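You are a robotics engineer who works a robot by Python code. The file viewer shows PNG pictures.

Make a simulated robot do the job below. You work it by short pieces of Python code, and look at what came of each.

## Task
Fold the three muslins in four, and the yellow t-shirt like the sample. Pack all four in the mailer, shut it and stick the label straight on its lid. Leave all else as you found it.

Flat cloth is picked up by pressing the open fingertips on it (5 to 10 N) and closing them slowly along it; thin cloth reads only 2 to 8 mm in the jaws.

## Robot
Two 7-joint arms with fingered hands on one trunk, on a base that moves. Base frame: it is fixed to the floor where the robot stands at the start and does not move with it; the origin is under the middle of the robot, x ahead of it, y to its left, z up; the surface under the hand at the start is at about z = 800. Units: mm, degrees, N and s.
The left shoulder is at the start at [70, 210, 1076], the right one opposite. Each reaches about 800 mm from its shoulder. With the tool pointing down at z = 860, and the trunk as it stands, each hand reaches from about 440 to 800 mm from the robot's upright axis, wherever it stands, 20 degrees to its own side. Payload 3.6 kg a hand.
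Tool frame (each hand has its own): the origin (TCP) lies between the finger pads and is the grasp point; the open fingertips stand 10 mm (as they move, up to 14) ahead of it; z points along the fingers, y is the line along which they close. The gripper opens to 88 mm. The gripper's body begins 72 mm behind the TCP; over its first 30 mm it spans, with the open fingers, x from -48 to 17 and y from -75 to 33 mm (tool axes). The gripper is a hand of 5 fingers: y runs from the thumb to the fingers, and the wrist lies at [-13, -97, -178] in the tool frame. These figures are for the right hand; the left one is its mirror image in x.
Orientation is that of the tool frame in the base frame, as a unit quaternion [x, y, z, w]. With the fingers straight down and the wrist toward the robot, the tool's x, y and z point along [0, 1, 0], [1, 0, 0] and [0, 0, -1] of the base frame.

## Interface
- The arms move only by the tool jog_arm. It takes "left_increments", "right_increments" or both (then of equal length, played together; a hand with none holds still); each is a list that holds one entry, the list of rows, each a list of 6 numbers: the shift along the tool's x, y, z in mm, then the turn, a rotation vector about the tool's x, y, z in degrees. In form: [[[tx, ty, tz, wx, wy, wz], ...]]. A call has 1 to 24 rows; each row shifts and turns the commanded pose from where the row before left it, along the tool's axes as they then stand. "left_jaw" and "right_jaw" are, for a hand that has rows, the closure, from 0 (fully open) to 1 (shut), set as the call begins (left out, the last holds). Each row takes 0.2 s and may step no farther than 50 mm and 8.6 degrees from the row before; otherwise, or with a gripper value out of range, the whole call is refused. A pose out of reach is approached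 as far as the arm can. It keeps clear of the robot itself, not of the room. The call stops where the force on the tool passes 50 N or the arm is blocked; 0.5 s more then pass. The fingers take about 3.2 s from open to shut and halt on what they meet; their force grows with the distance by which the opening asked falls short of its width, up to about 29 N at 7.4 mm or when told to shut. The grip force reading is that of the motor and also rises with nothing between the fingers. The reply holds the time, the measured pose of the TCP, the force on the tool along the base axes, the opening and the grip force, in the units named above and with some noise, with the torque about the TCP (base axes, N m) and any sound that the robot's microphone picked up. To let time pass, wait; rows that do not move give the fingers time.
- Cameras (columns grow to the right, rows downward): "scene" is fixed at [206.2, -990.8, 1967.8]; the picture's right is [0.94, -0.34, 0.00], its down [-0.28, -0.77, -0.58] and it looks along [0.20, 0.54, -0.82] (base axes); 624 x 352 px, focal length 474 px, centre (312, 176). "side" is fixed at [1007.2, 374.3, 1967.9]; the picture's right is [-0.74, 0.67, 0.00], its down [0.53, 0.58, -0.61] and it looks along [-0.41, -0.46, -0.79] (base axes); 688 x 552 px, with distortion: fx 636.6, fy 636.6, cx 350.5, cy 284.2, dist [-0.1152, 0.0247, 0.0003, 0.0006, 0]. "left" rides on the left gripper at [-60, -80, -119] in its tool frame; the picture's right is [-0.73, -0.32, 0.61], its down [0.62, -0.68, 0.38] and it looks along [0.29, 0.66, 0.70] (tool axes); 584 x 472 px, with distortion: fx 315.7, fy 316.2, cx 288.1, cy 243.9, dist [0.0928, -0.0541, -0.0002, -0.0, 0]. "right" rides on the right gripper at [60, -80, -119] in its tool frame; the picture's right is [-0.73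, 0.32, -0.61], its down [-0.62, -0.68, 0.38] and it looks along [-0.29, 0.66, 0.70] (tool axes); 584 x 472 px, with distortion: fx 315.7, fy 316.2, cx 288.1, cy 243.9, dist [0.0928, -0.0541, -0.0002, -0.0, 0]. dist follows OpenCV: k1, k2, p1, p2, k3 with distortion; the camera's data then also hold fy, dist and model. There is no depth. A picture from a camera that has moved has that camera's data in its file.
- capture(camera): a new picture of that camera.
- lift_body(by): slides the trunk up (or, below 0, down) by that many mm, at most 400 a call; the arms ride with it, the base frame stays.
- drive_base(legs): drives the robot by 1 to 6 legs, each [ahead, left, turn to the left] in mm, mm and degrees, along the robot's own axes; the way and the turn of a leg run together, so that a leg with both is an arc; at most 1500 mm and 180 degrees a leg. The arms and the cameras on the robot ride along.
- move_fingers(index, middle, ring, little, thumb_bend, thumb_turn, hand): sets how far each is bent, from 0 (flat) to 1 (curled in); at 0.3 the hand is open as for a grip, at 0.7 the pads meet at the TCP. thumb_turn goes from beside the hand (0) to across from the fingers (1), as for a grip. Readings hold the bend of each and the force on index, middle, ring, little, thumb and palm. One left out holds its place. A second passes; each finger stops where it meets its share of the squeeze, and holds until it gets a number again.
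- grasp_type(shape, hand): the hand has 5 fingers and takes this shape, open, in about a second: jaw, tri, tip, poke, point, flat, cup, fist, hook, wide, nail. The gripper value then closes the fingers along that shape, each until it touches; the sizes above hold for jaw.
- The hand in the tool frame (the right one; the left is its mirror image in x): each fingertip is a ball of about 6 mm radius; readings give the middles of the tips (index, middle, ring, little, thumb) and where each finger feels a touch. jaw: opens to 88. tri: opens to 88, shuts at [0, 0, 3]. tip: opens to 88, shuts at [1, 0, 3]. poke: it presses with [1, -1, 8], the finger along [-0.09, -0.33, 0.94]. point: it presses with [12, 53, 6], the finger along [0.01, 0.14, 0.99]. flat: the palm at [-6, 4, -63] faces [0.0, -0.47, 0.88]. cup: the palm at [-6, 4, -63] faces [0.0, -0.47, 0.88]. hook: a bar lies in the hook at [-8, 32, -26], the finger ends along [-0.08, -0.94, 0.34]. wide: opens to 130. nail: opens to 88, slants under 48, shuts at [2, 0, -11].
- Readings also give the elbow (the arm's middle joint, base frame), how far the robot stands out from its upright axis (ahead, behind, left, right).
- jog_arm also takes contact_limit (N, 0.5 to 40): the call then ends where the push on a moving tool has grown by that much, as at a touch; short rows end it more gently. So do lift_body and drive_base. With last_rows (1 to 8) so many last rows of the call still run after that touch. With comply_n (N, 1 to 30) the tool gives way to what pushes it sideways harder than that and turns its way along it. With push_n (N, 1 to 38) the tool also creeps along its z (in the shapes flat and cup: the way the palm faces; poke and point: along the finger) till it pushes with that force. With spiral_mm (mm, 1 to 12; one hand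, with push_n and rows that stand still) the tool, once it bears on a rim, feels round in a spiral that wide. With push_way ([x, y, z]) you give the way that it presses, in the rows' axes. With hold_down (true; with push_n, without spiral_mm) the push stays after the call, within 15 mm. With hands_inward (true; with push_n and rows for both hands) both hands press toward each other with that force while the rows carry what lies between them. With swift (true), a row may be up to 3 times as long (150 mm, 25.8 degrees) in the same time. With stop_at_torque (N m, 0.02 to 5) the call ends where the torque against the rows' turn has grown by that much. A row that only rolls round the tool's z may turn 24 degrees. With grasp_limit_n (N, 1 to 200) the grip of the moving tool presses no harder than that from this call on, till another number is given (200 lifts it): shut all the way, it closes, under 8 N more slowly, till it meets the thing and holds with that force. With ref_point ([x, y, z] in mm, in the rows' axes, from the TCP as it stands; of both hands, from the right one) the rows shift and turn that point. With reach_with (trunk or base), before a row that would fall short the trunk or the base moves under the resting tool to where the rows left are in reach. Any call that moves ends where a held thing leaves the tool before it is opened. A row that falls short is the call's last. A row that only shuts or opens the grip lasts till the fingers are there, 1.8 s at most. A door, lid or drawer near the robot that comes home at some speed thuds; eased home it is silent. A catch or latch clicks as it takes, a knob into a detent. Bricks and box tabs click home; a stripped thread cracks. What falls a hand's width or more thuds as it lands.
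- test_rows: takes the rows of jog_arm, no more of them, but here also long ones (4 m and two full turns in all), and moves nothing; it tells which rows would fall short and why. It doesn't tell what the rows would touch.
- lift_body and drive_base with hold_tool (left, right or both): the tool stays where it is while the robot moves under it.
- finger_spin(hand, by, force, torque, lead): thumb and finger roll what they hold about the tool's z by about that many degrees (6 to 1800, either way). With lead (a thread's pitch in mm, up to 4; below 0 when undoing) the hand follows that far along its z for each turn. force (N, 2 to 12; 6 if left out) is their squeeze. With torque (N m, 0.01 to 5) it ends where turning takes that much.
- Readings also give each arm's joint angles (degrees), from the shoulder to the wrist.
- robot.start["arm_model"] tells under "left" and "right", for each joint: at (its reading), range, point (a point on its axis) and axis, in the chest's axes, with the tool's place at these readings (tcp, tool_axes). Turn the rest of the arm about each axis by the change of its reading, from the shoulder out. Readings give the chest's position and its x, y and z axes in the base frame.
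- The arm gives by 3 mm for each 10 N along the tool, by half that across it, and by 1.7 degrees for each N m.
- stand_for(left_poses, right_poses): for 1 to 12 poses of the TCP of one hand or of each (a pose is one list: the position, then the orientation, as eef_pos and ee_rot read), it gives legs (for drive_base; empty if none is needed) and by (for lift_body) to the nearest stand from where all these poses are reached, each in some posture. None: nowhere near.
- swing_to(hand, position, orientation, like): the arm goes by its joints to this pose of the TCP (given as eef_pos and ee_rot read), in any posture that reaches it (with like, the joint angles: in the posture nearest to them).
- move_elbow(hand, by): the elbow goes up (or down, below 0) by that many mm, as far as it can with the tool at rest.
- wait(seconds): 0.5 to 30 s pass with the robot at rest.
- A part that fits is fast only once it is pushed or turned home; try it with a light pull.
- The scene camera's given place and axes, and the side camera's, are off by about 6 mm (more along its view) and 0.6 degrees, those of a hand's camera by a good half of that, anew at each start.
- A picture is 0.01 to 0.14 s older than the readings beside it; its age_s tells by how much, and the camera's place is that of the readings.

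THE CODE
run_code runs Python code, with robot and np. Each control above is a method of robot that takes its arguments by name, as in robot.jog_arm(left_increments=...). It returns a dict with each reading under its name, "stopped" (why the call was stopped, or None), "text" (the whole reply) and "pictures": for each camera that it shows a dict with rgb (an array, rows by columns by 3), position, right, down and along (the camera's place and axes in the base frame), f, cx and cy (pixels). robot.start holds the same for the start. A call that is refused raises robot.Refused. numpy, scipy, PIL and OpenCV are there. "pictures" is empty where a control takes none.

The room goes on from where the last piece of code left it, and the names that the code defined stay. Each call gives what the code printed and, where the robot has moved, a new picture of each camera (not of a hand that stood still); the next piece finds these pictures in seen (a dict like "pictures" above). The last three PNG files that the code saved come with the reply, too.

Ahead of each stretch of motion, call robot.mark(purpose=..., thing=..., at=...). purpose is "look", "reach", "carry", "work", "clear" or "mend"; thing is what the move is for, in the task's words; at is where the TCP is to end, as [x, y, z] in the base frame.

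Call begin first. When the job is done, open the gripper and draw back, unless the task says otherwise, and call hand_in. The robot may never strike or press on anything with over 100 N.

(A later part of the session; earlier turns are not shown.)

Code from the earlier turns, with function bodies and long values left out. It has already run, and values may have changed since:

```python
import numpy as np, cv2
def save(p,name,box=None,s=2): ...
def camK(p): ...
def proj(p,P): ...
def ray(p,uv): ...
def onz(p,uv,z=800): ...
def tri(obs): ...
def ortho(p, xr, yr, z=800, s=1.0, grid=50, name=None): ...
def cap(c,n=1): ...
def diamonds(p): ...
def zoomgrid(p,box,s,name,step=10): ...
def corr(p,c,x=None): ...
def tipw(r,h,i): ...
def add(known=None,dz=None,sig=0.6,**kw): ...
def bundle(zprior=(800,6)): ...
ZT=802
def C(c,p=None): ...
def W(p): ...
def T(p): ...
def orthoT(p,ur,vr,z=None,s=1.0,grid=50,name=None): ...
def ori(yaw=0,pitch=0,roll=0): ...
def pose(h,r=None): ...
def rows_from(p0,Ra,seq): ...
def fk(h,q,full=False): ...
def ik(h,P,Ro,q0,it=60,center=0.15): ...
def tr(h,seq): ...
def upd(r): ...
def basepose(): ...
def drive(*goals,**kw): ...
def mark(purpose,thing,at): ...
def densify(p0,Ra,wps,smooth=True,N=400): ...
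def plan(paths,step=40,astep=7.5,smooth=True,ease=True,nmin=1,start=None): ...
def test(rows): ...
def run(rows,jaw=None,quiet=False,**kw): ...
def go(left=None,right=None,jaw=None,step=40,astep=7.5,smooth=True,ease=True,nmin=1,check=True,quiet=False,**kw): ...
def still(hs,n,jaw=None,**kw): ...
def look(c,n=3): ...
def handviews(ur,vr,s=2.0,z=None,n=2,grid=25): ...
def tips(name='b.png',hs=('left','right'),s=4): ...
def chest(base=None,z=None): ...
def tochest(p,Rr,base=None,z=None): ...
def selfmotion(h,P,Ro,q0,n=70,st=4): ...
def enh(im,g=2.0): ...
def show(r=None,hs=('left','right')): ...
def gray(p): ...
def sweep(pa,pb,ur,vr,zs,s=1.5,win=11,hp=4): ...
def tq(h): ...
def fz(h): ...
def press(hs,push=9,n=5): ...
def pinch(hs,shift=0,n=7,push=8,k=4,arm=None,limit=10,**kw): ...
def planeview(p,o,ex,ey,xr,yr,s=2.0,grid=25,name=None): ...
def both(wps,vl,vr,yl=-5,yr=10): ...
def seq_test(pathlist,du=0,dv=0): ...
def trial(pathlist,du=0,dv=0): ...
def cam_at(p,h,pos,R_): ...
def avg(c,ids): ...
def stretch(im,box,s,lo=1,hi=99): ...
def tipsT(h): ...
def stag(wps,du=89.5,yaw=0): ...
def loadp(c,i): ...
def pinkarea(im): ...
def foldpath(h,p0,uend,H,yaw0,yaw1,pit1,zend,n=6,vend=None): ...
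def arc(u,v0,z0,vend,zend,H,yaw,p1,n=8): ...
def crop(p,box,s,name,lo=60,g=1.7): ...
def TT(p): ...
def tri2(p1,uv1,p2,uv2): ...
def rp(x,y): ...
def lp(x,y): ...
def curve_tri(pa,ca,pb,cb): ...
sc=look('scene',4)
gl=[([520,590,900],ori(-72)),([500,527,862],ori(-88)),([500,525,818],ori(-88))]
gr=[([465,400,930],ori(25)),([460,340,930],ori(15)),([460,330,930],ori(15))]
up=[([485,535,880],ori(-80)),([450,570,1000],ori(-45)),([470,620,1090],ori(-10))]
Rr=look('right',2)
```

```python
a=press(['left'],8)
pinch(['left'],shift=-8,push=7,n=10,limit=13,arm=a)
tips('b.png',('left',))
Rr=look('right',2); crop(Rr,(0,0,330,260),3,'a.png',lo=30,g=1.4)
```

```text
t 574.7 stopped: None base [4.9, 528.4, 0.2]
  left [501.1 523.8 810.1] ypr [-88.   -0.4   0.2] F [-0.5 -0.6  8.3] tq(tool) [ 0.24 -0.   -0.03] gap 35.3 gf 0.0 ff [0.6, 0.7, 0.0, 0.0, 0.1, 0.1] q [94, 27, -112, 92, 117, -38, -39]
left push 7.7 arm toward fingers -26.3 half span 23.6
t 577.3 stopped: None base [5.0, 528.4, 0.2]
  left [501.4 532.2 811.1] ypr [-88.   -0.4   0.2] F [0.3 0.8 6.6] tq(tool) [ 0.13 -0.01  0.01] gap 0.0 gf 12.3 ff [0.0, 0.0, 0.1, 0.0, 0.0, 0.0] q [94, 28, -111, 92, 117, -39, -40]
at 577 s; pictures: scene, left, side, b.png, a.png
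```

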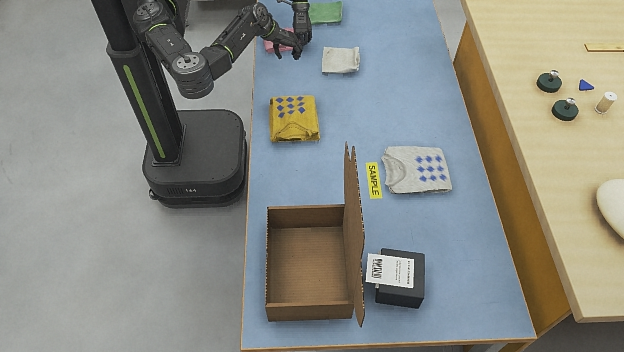

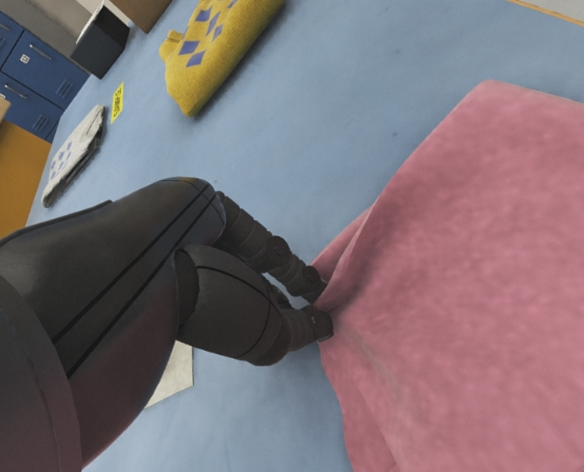

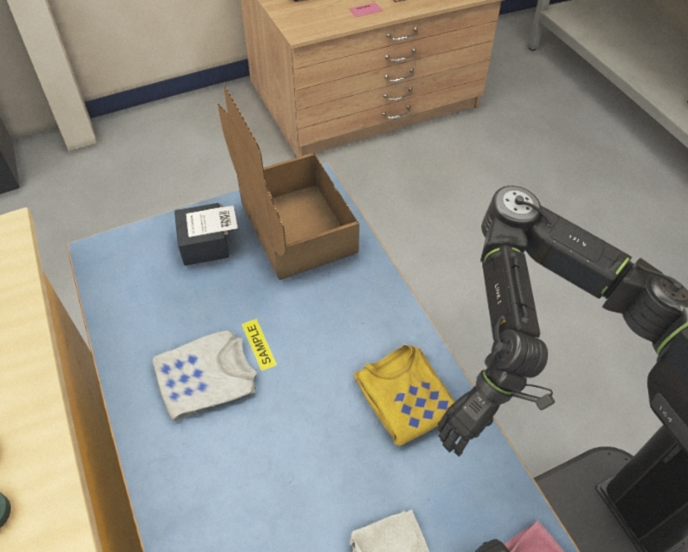

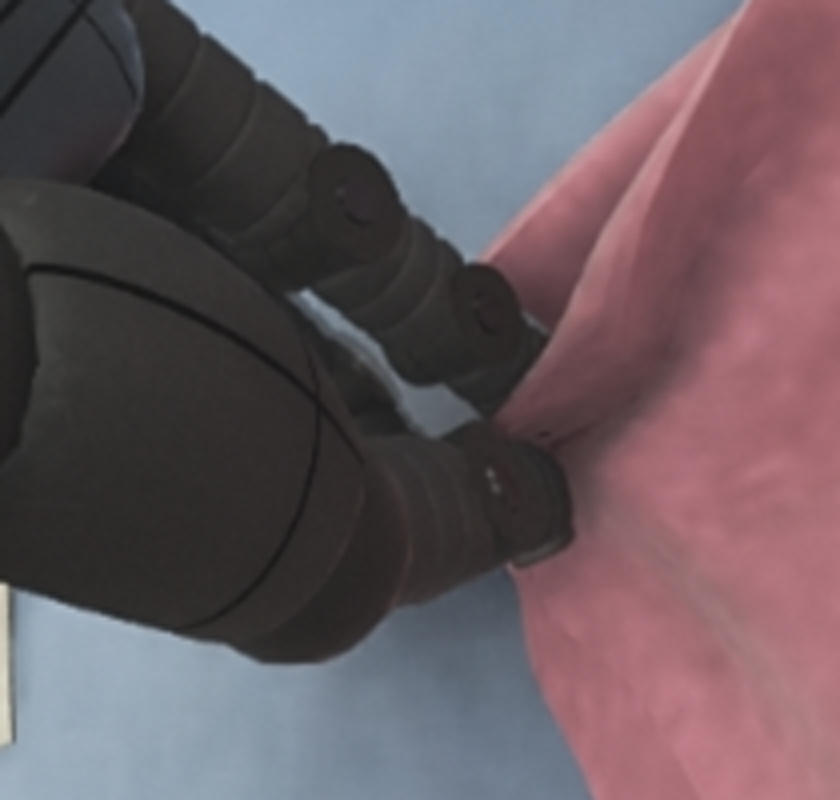

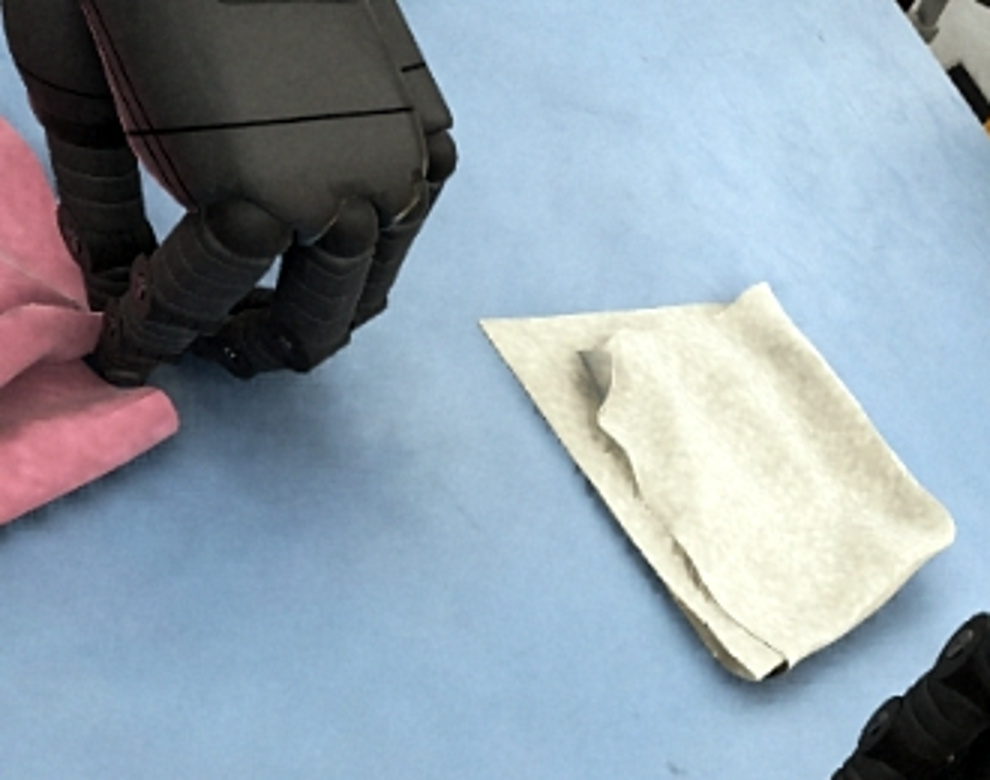

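```python
up=[([488,540,880],ori(-80)),([462,575,1000],ori(-45)),([475,620,1095],ori(-10))]
go(left=up,step=34)
sc=look('scene',3); sd=look('side',3); Rr=look('right',2); L=look('left',2)
save(sc,'a.png',(240,0,360,100),7)
```

```text
t 580.9 stopped: None base [4.9, 528.4, 0.2]
  left [ 475.   619.6 1092.9] ypr [-9.9 -0.4  0.1] F [-0.2  0.4  0. ] tq(tool) [-0.01 -0.03  0.04] gap 0.0 gf 13.1 ff [0.0, 0.0, 0.0, 0.0, 0.0, 0.0] q [149, 35, -121, 114, 102, -61, 62]
at 582 s; pictures: scene, left, side, a.png
```

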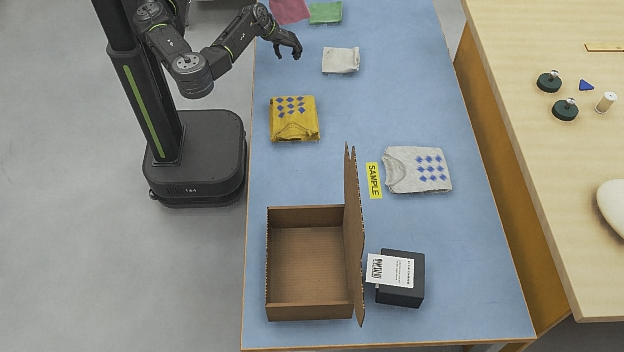

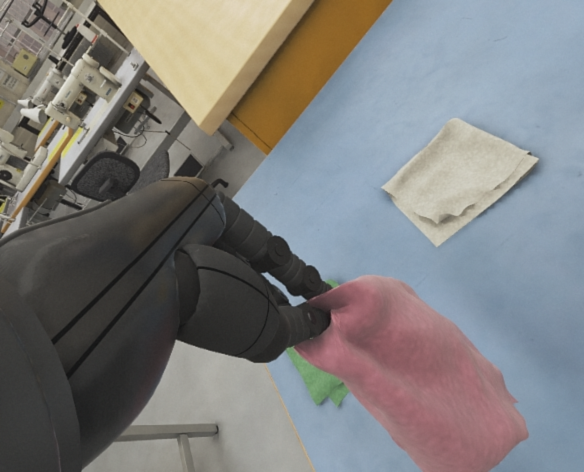

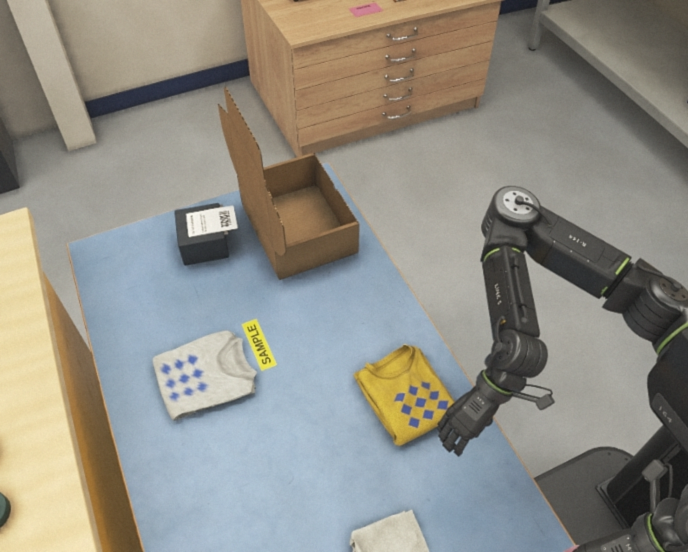

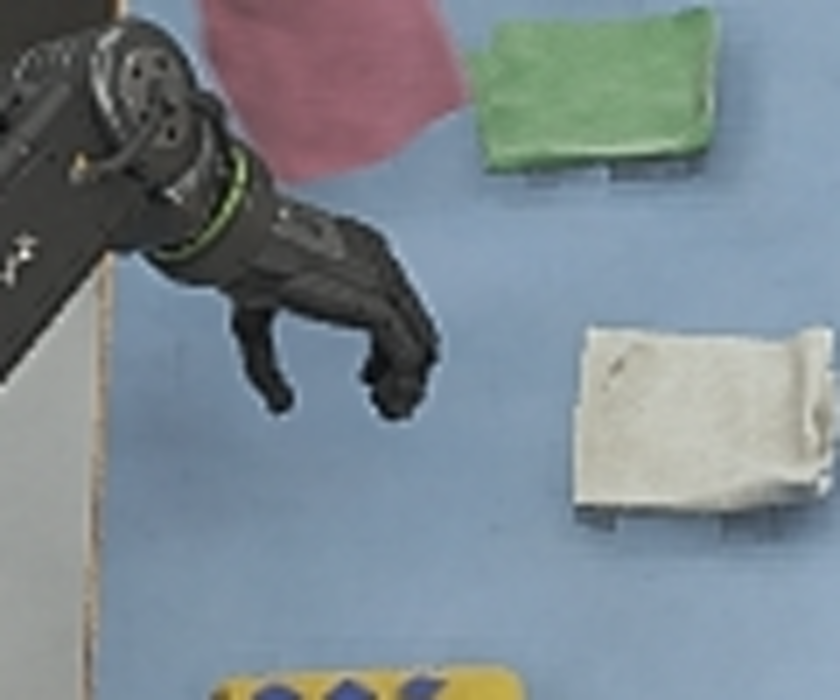

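```python
go(right=[([490,440,905],ori(80,15))],step=30)
sc=look('scene',3); sd=look('side',3); Rr=look('right',2); L=look('left',2)
save(sc,'a.png',(240,0,360,100),7)
save(Rr,'b.png',None,1.8)
```

```text
t 586.0 stopped: None base [4.9, 528.4, 0.2]
  right [489.3 440.3 905.3] ypr [80.3 15.2 -0.1] F [-1.4  1.1 -0.4] tq(tool) [ 0.04 -0.19  0.1 ] gap 33.9 gf 0.1 ff [0.0, 0.1, 0.0, 0.0, 0.0, 0.1] q [87, 54, -91, 107, 120, -43, -42]
at 586 s; pictures: scene, right, side, a.png, b.png
```

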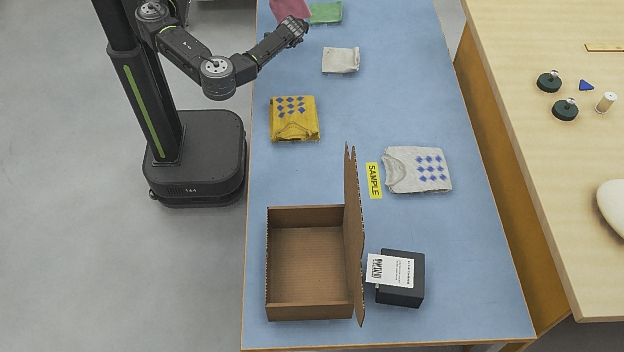

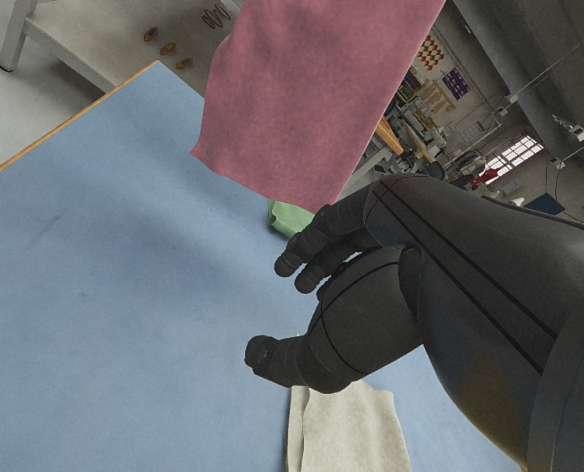

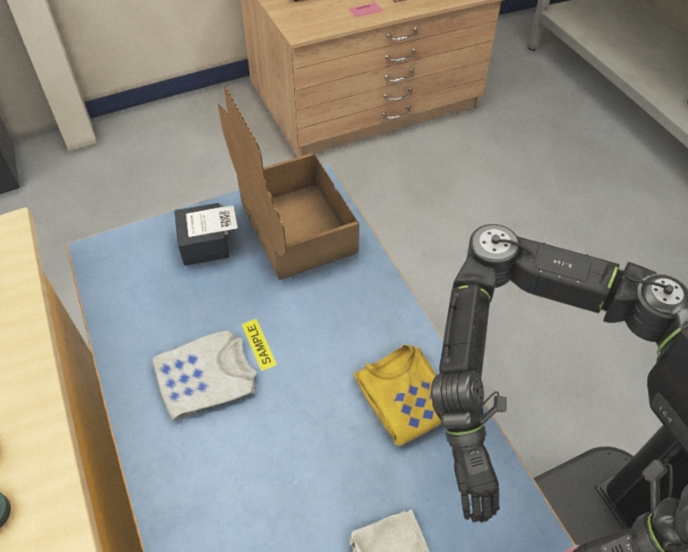

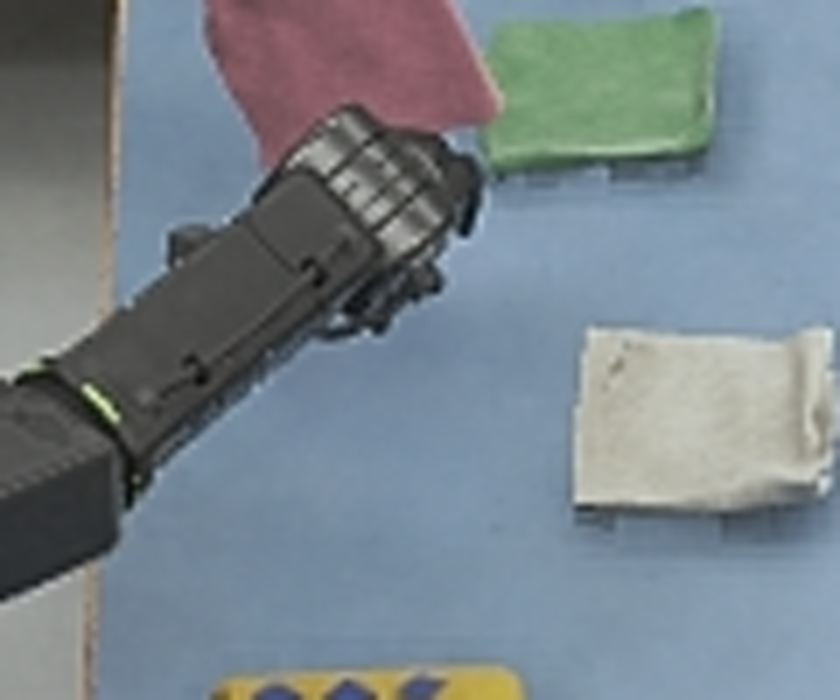

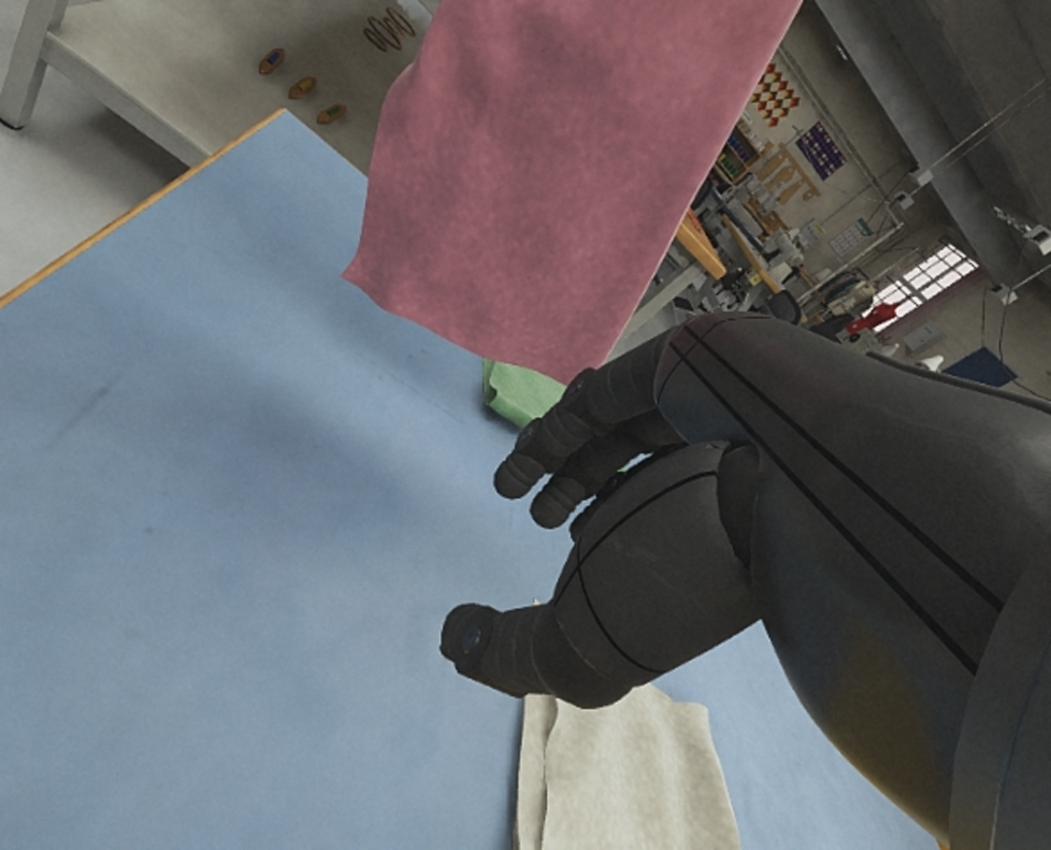

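```python
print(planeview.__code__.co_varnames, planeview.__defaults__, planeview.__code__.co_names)
print('open corner', tri2(Rr,(190.5,152.5),L,(527,435)), tri2(Rr,(190.5,152.5),sc,(240+262/7,180/7)))
save(L,'c.png',(270,240,584,472),3)
eR=[(336,204),(350,180),(375,135),(410,65),(440,8)]
o,d=ray(sc,(240+500/7-.5,112/7-.5)); d=np.ravel(d)
for v in (580,600,620,640):
    # point on scene ray at this v
    ts=np.linspace(1500,2200,2000); P=np.array([np.ravel(T(o+t*d)) for t in ts]); i=np.argmin(abs(P[:,1]-v))
    print(v,P[i].round(1), np.round(proj(Rr,o+ts[i]*d),0), np.round(proj(L,o+ts[i]*d),0))
```

```text
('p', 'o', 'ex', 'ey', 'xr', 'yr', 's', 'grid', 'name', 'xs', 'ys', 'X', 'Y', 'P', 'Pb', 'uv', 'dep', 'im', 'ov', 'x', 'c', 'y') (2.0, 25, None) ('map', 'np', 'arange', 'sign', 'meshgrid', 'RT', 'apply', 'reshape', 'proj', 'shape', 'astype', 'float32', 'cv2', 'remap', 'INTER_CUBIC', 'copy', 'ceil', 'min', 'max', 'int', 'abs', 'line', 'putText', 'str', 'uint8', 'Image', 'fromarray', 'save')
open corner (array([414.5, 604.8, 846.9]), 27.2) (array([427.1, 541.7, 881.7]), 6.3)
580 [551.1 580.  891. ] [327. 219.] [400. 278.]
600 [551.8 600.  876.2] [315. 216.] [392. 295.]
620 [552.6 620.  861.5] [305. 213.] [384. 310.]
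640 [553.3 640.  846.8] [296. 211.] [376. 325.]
at 586 s; pictures: c.png
```

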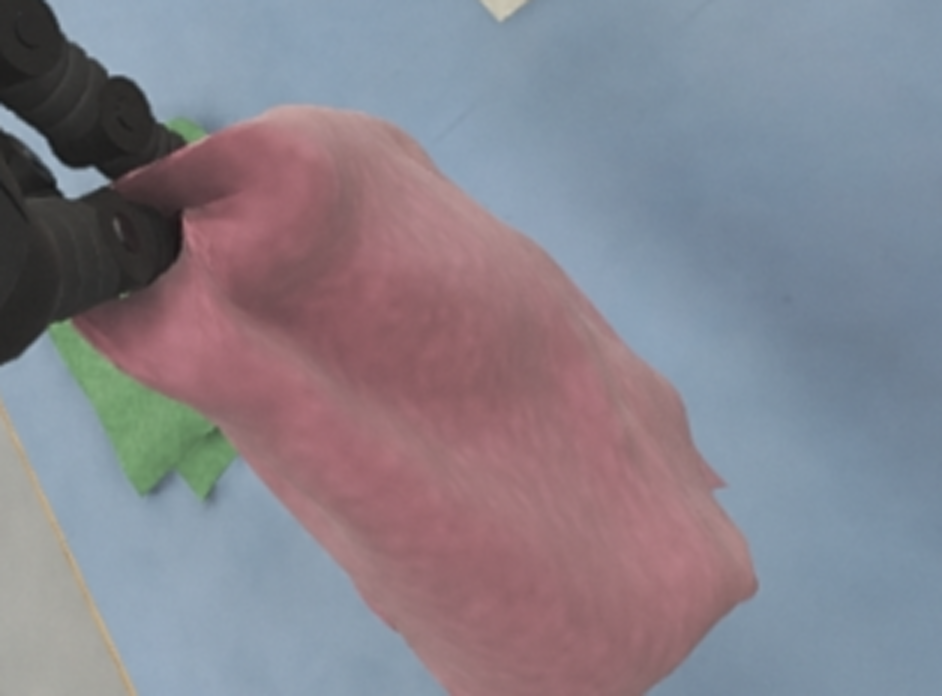

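```python
c1,e=tri2(Rr,(190.5,152.5),L,(512,402)); print(c1,e, np.linalg.norm(c1-np.array([551,578,892])))
o=np.array([551,578,892.]); ex=(c1-o); ex/=np.linalg.norm(ex); top=np.array([480,590,1080.]); ey=top-o; ey-=ex*(ey@ex); ey/=np.linalg.norm(ey)
planeview(Rr,o,ex,ey,(-20,170),(200,-20),3.5,25,'a.png')
crop(Rr,(170,0,460,230),3.5,'b.png',lo=30,g=1.9)
```

```text
[425.  594.2 852.9] 5.0 132.91820793254777
Traceback (most recent call last):
  File "code195", line 3, in <module>
    planeview(Rr,o,ex,ey,(-20,170),(200,-20),3.5,25,'a.png')
    ~~~~~~~~~^^^^^^^^^^^^^^^^^^^^^^^^^^^^^^^^^^^^^^^^^^^^^^^
  File "code71", line 10, in planeview
    im=cv2.remap(p['rgb'],uv[...,0],uv[...,1],cv2.INTER_CUBIC);im[dep<10]=0
cv2.error: OpenCV(4.12.0) /io/opencv/modules/imgproc/src/imgwarp.cpp:1703: error: (-215:Assertion failed) !_map1.empty() in function 'remap'
at 586 s; pictures: none, as the robot has not moved
```

```python
planeview(Rr,o,ex,ey,(-20,170),(-20,200),3.5,25,'a.png')
crop(Rr,(170,0,460,230),3.5,'b.png',lo=30,g=1.9)
```

```text
at 586 s; pictures: a.png, b.png
```

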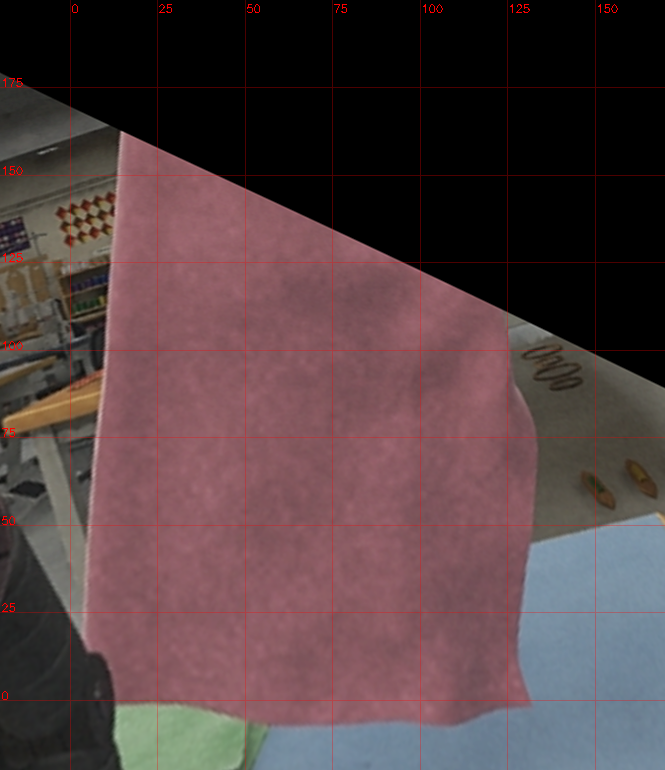

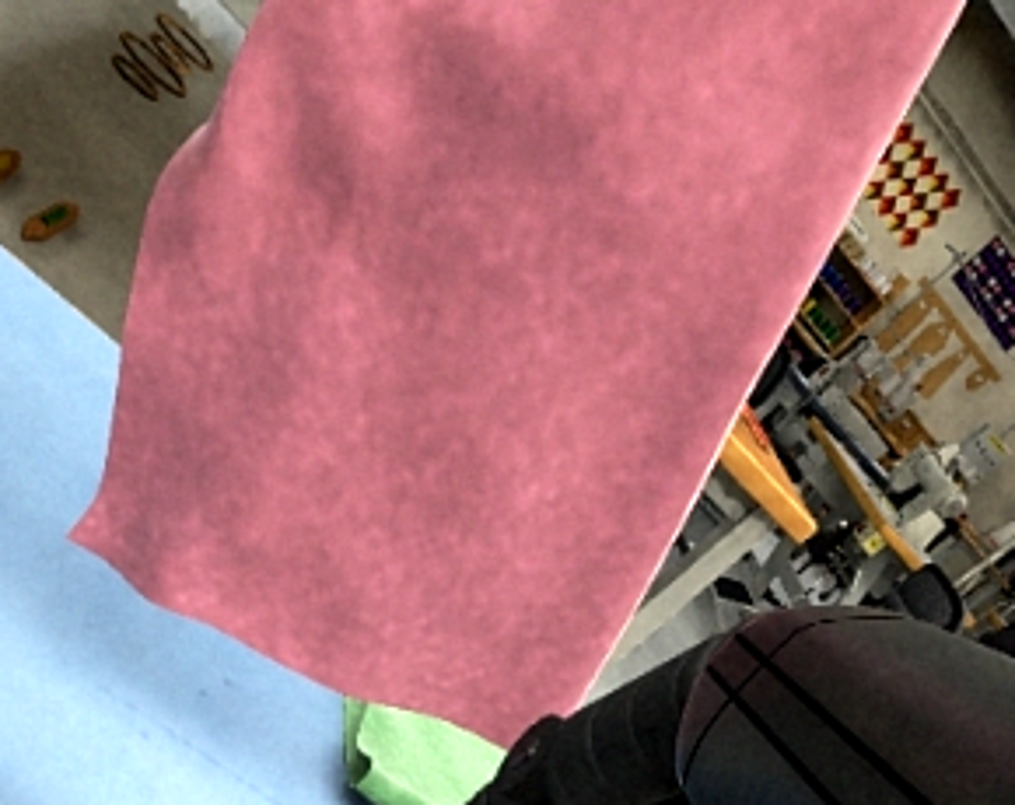

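```python
print(ori(0,0,50).as_matrix().round(2))
sg=1 if ori(0,0,50).as_matrix()[1,2]>0 else -1
for yl in (-95,-80):
  for rl in (55,):
    tl_=[([490,630,1105],ori(yl/2)),([505,640,1110],ori(yl))]
    tr_=[([470,440,935],ori(45,8,sg*rl/2)),([465,480,950],ori(8,0,sg*rl))]
    g=[([462,575,912],ori(8,0,sg*rl))]
    trial([{'left':tl_,'right':tr_},{'left':[tl_[-1]],'right':g},{'left':[([500,650,1030],ori(-45)),([500,640,950],ori(-5))],'right':[([485,480,945],ori(8,0,sg*28)),([500,415,950],ori(5))]}])
```

```text
[[ 0.    1.    0.  ]
 [ 0.64  0.    0.77]
 [ 0.77  0.   -0.64]]
every row is in reach
left fingertips at the last pose, as now bent (base frame): [[668.0, 449.0, 947.0], [674.0, 469.0, 946.0], [678.0, 480.0, 950.0], [684.0, 492.0, 960.0], [664.0, 460.0, 947.0]]
right fingertips at the last pose, as now bent (base frame): [[626.0, 244.0, 947.0], [622.0, 229.0, 947.0], [619.0, 216.0, 950.0], [619.0, 203.0, 960.0], [580.0, 249.0, 948.0]]
every row is in reach
left fingertips at the last pose, as now bent (base frame): [[668.0, 449.0, 947.0], [674.0, 469.0, 946.0], [678.0, 480.0, 950.0], [685.0, 492.0, 960.0], [664.0, 460.0, 947.0]]
right fingertips at the last pose, as now bent (base frame): [[626.0, 244.0, 947.0], [622.0, 229.0, 947.0], [619.0, 216.0, 950.0], [619.0, 203.0, 960.0], [580.0, 249.0, 948.0]]
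at 586 s; pictures: scene, side
```

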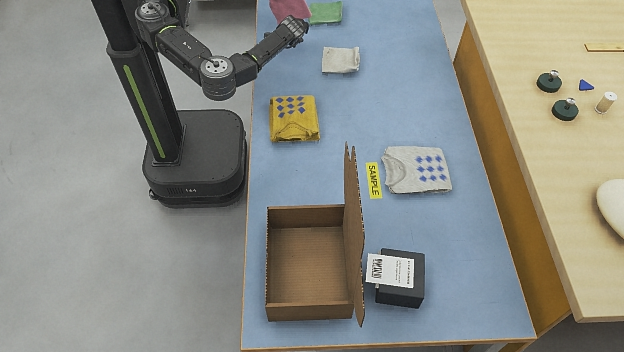

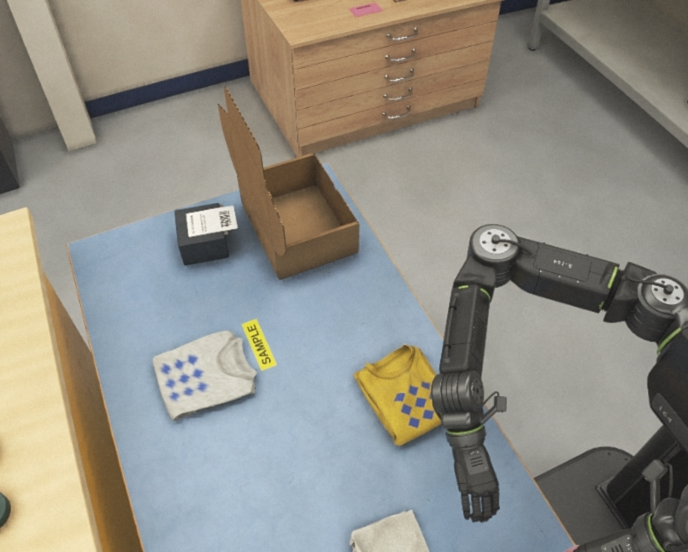

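```python
mark('mend','pink muslin',[470,560,912])
tl_=[([492,620,1103],ori(-48)),([510,620,1110],ori(-88))]
tr_=[([475,440,935],ori(45,8,27)),([475,470,955],ori(10,0,55))]
go(left=tl_,right=tr_,jaw={'right':0.38},step=30,astep=6)
sc=look('scene',3); sd=look('side',3); Rr=look('right',2); L=look('left',2)
save(sc,'a.png',(240,0,360,100),7)
save(Rr,'b.png',None,1.8)
```

```text
t 589.6 stopped: None base [4.9, 528.4, 0.2]
  left [ 510.6  619.5 1109.7] ypr [-87.8  -0.1  -0.1] F [-0.3  0.3  0. ] tq(tool) [-0.03  0.01 -0.02] gap 0.0 gf 13.2 ff [0.0, 0.0, 0.0, 0.1, 0.0, 0.0] q [120, 37, -96, 81, 136, -77, -41]
  right [476.4 469.7 954.6] ypr [ 9.7  0.  54.6] F [-0.8 -0.2 -1.8] tq(tool) [-0.18  0.23 -0.09] gap 52.8 gf 0.0 ff [0.0, 0.0, 0.0, 0.0, 0.0, 0.0] q [106, 60, -115, 124, 72, -15, 88]
at 590 s; pictures: scene, right, left, side, a.png, b.png
```

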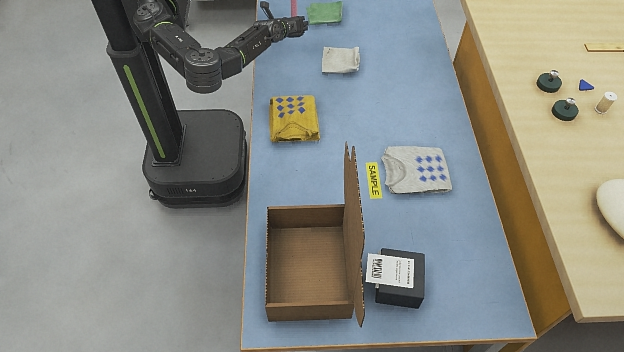

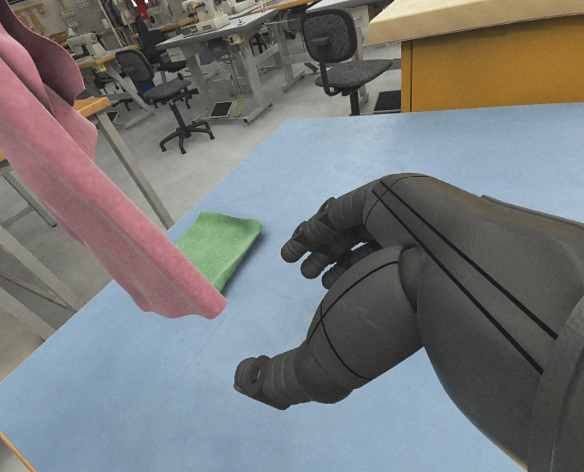

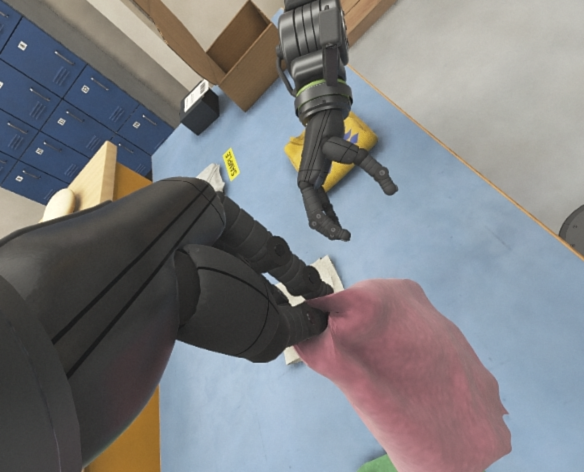

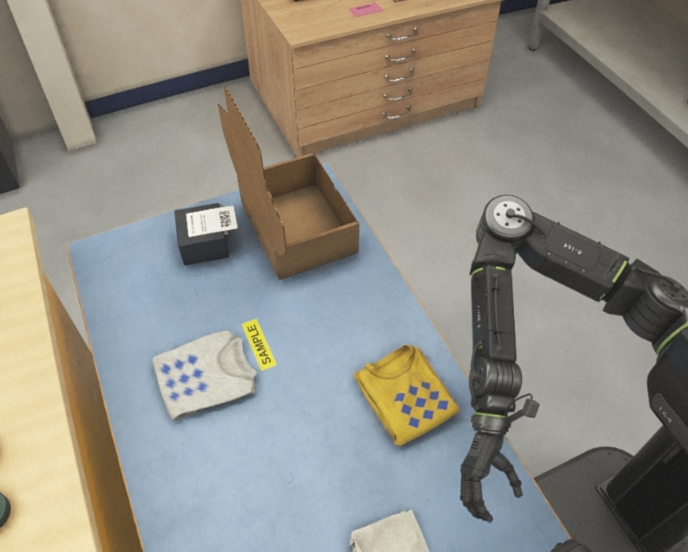

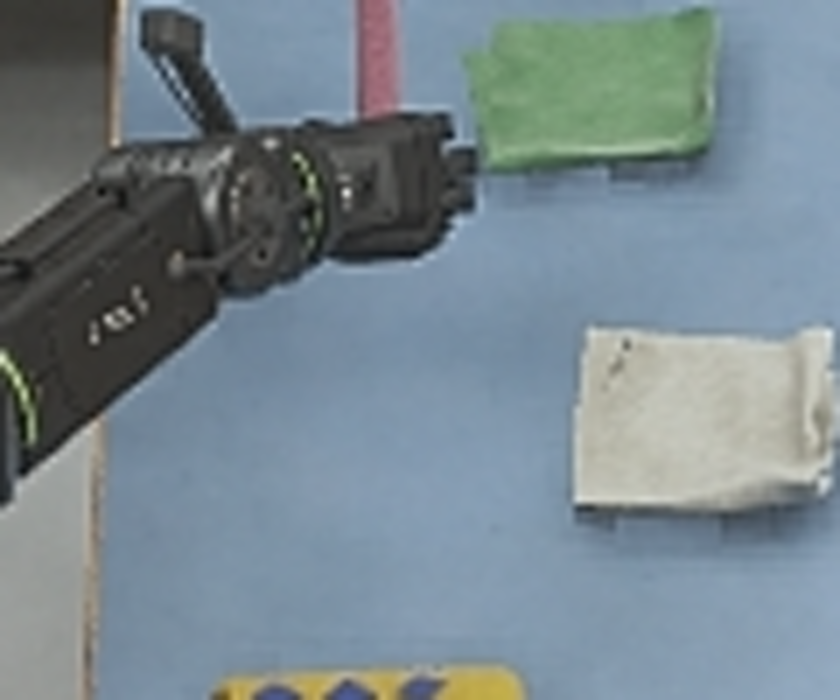

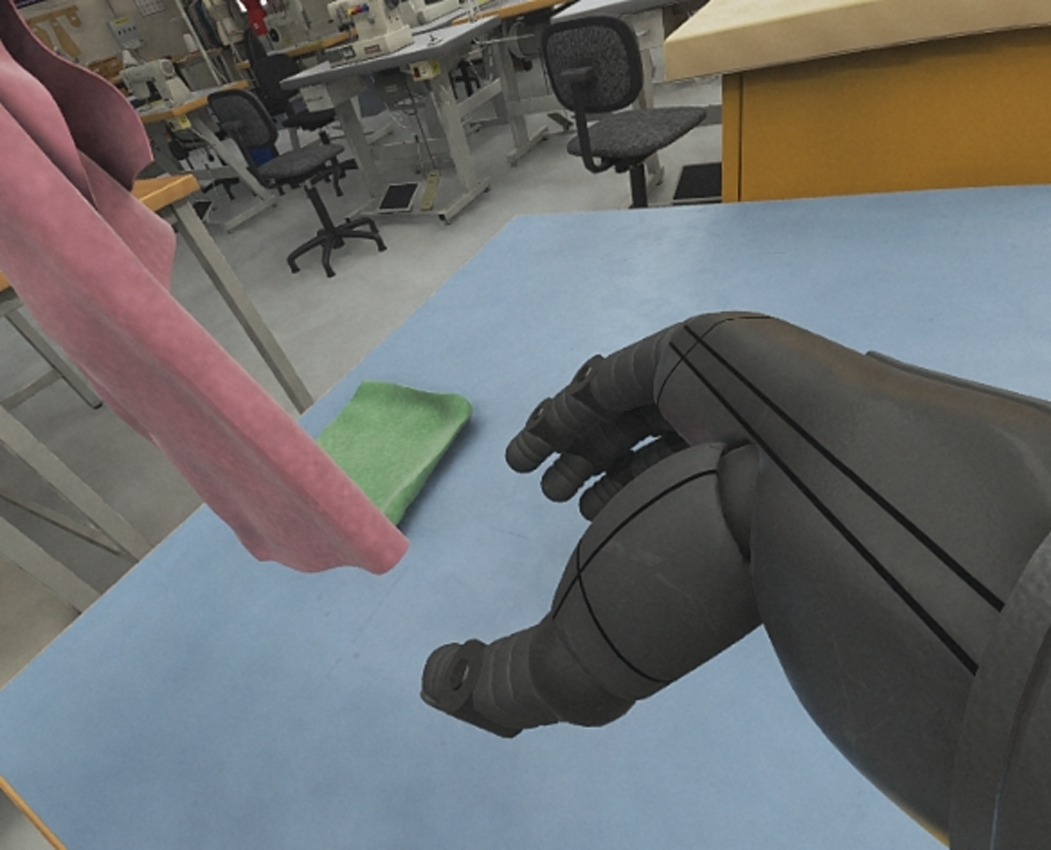

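```python
for uv in [(222,312),(200,282),(165,243)]:
    o,d=ray(Rr,uv); d=np.ravel(d)
    for t in np.arange(200,300,12):
        P=o+t*d; print(uv,t,TT(P),np.round(proj(sc,P),1))
    print()
crop(Rr,(110,220,270,340),6,'b.png',lo=30,g=1.6)
```

```text
(222, 312) 200 [474.6 518.3 926.5] [289.6  18.4]
(222, 312) 212 [478.6 525.8 917.9] [290.8  19.1]
(222, 312) 224 [482.5 533.2 909.3] [292.   19.8]
(222, 312) 236 [486.4 540.6 900.7] [293.1  20.5]
(222, 312) 248 [490.4 548.  892.1] [294.3  21.2]
(222, 312) 260 [494.3 555.4 883.5] [295.4  21.9]
(222, 312) 272 [498.2 562.8 875. ] [296.5  22.6]
(222, 312) 284 [502.1 570.2 866.4] [297.6  23.2]
(222, 312) 296 [506.1 577.6 857.8] [298.7  23.9]

(200, 282) 200 [480.3 532.4 942.9] [291.   11.8]
(200, 282) 212 [484.6 540.6 935.3] [292.3  12.2]
(200, 282) 224 [488.9 548.9 927.7] [293.5  12.5]
(200, 282) 236 [493.1 557.1 920.2] [294.8  12.9]
(200, 282) 248 [497.4 565.4 912.6] [296.   13.2]
(200, 282) 260 [501.7 573.6 905. ] [297.2  13.6]
(200, 282) 272 [506.  581.9 897.4] [298.4  13.9]
(200, 282) 284 [510.2 590.1 889.8] [299.6  14.3]
(200, 282) 296 [514.5 598.4 882.2] [300.7  14.6]

(165, 243) 200 [484.2 549.8 967.6] [291.8   2.5]
(165, 243) 212 [488.7 559.  961.5] [293.1   2.3]
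(165, 243) 224 [493.2 568.3 955.4] [294.4   2.2]
(165, 243) 236 [497.7 577.6 949.3] [295.7   2.1]
(165, 243) 248 [502.2 586.9 943.2] [297.   2.]
(165, 243) 260 [506.7 596.2 937.1] [298.3   1.9]
(165, 243) 272 [511.2 605.5 931. ] [299.5   1.8]
(165, 243) 284 [515.7 614.8 924.9] [300.7   1.6]
(165, 243) 296 [520.2 624.1 918.7] [301.9   1.5]
at 590 s; pictures: b.png
```

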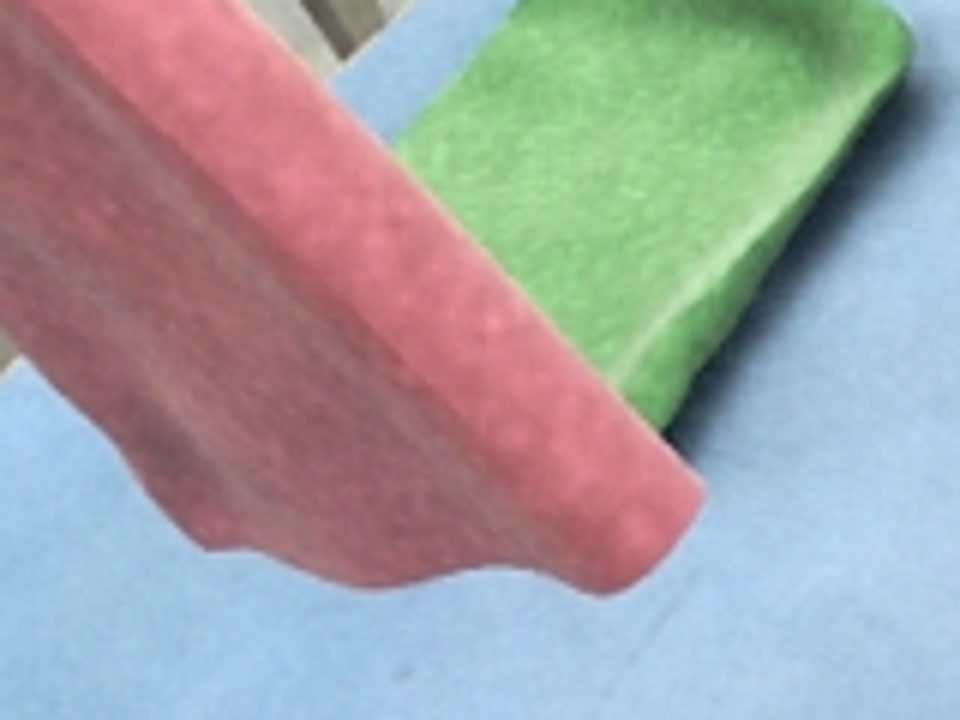

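```python
R1=Rr
go(right=[([486,522,938],ori(3,0,55))],step=20)
Rr=look('right',2)
crop(Rr,(150,200,350,400),5,'b.png',lo=30,g=1.6)
```

```text
t 592.3 stopped: None base [4.9, 528.4, 0.2]
  right [485.3 521.6 937.7] ypr [ 3.  -0.3 55.4] F [-1.   0.8 -1.4] tq(tool) [-0.23  0.12 -0.03] gap 53.2 gf 0.0 ff [0.0, 0.1, 0.0, 0.0, 0.0, 0.0] q [87, 52, -96, 125, 41, -30, 118]
at 592 s; pictures: scene, right, side, b.png
```

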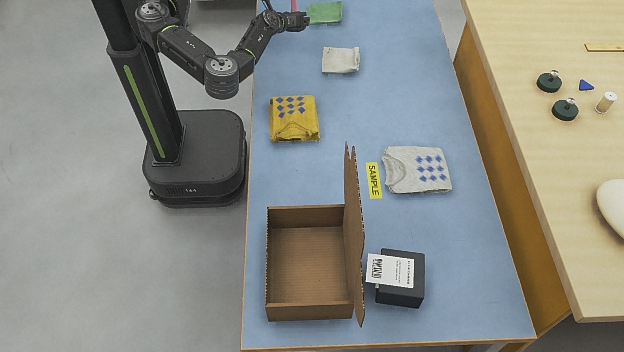

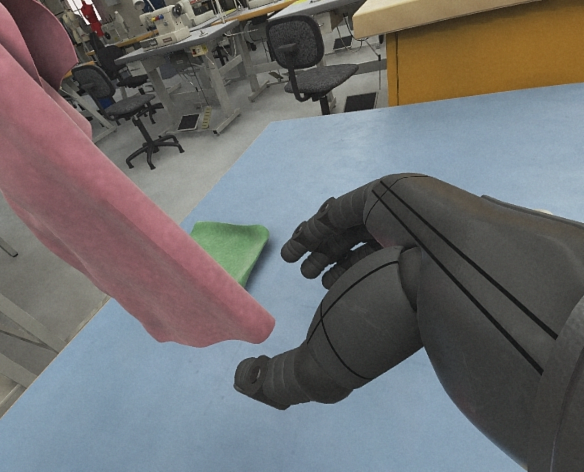

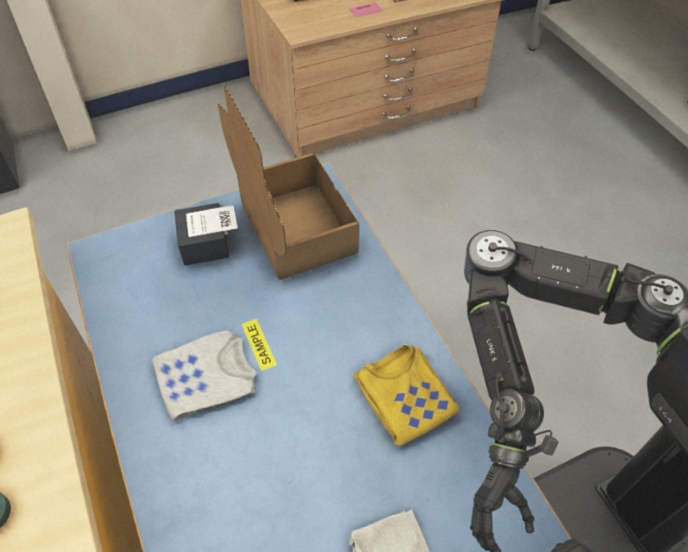

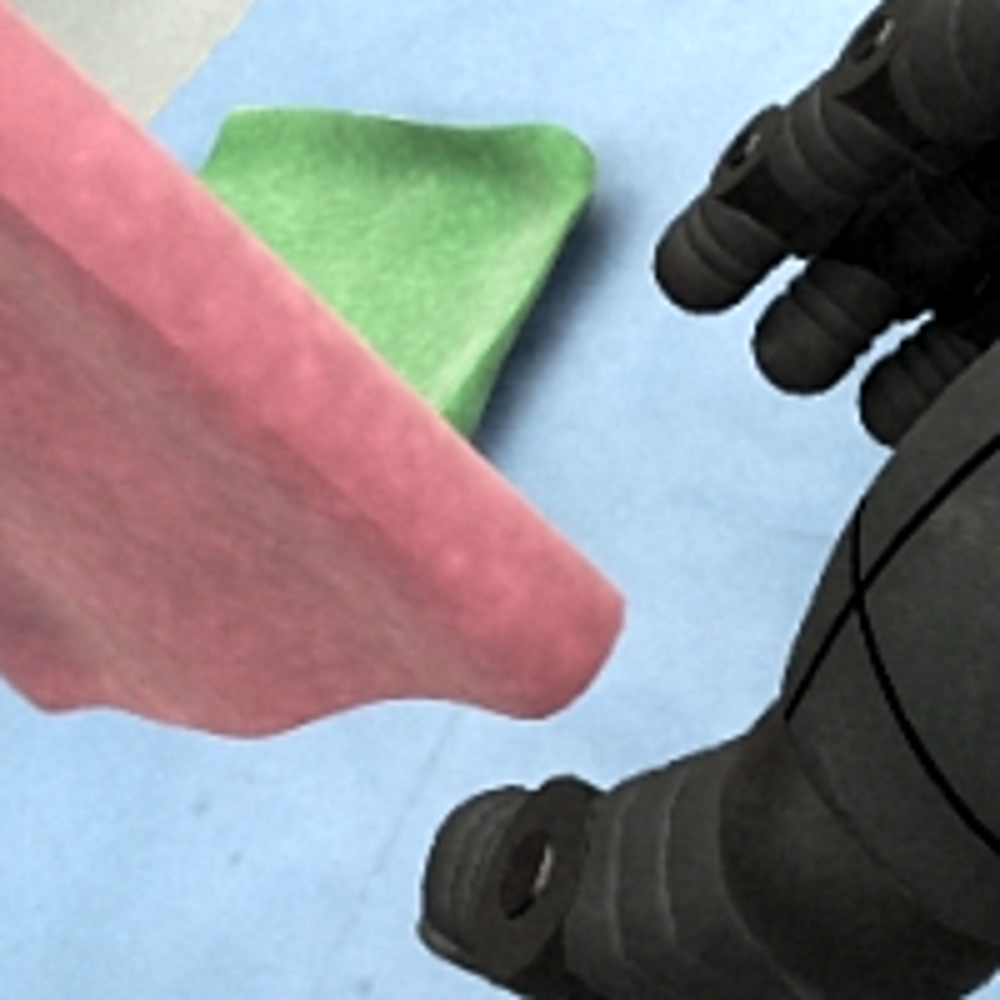

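```python
f1=lambda x,y:(110+x/6-.5,220+y/6-.5); f2=lambda x,y:(150+x/5-.5,200+y/5-.5)
for p,q in [((706,492),(625,606)),((605,597),(540,718)),((668,556),(598,676)),((372,588),(250,738)),((207,550),(50,712))]:
    print(tri2(R1,f1(*p),Rr,f2(*q)))
```

```text
(array([491.1, 535.6, 908.7]), 0.2)
(array([476.8, 540.5, 906.4]), 0.7)
(array([483.2, 536. , 906.9]), 0.1)
(array([473.1, 586.9, 890.8]), 0.2)
(array([472.8, 627.5, 881.8]), 0.1)
at 592 s; pictures: none, as the robot has not moved
```

```python
go(right=[([484,555,919],ori(3,0,55))],step=14,quiet=True)
still(['right'],11,jaw=1,grasp_limit_n=13)
tips('b.png',('right',))
```

```text
t 598.7 stopped: None base [4.9, 528.4, 0.2]
  right [483.9 555.5 919. ] ypr [ 3.1  0.1 54.7] F [-0.8  0.3 -1.4] tq(tool) [-0.18  0.17 -0.07] gap 0.0 gf 12.8 ff [0.1, 0.1, 0.1, 0.1, 0.0, 0.0] q [83, 46, -95, 124, 33, -35, 123]
at 599 s; pictures: scene, right, side, b.png
```

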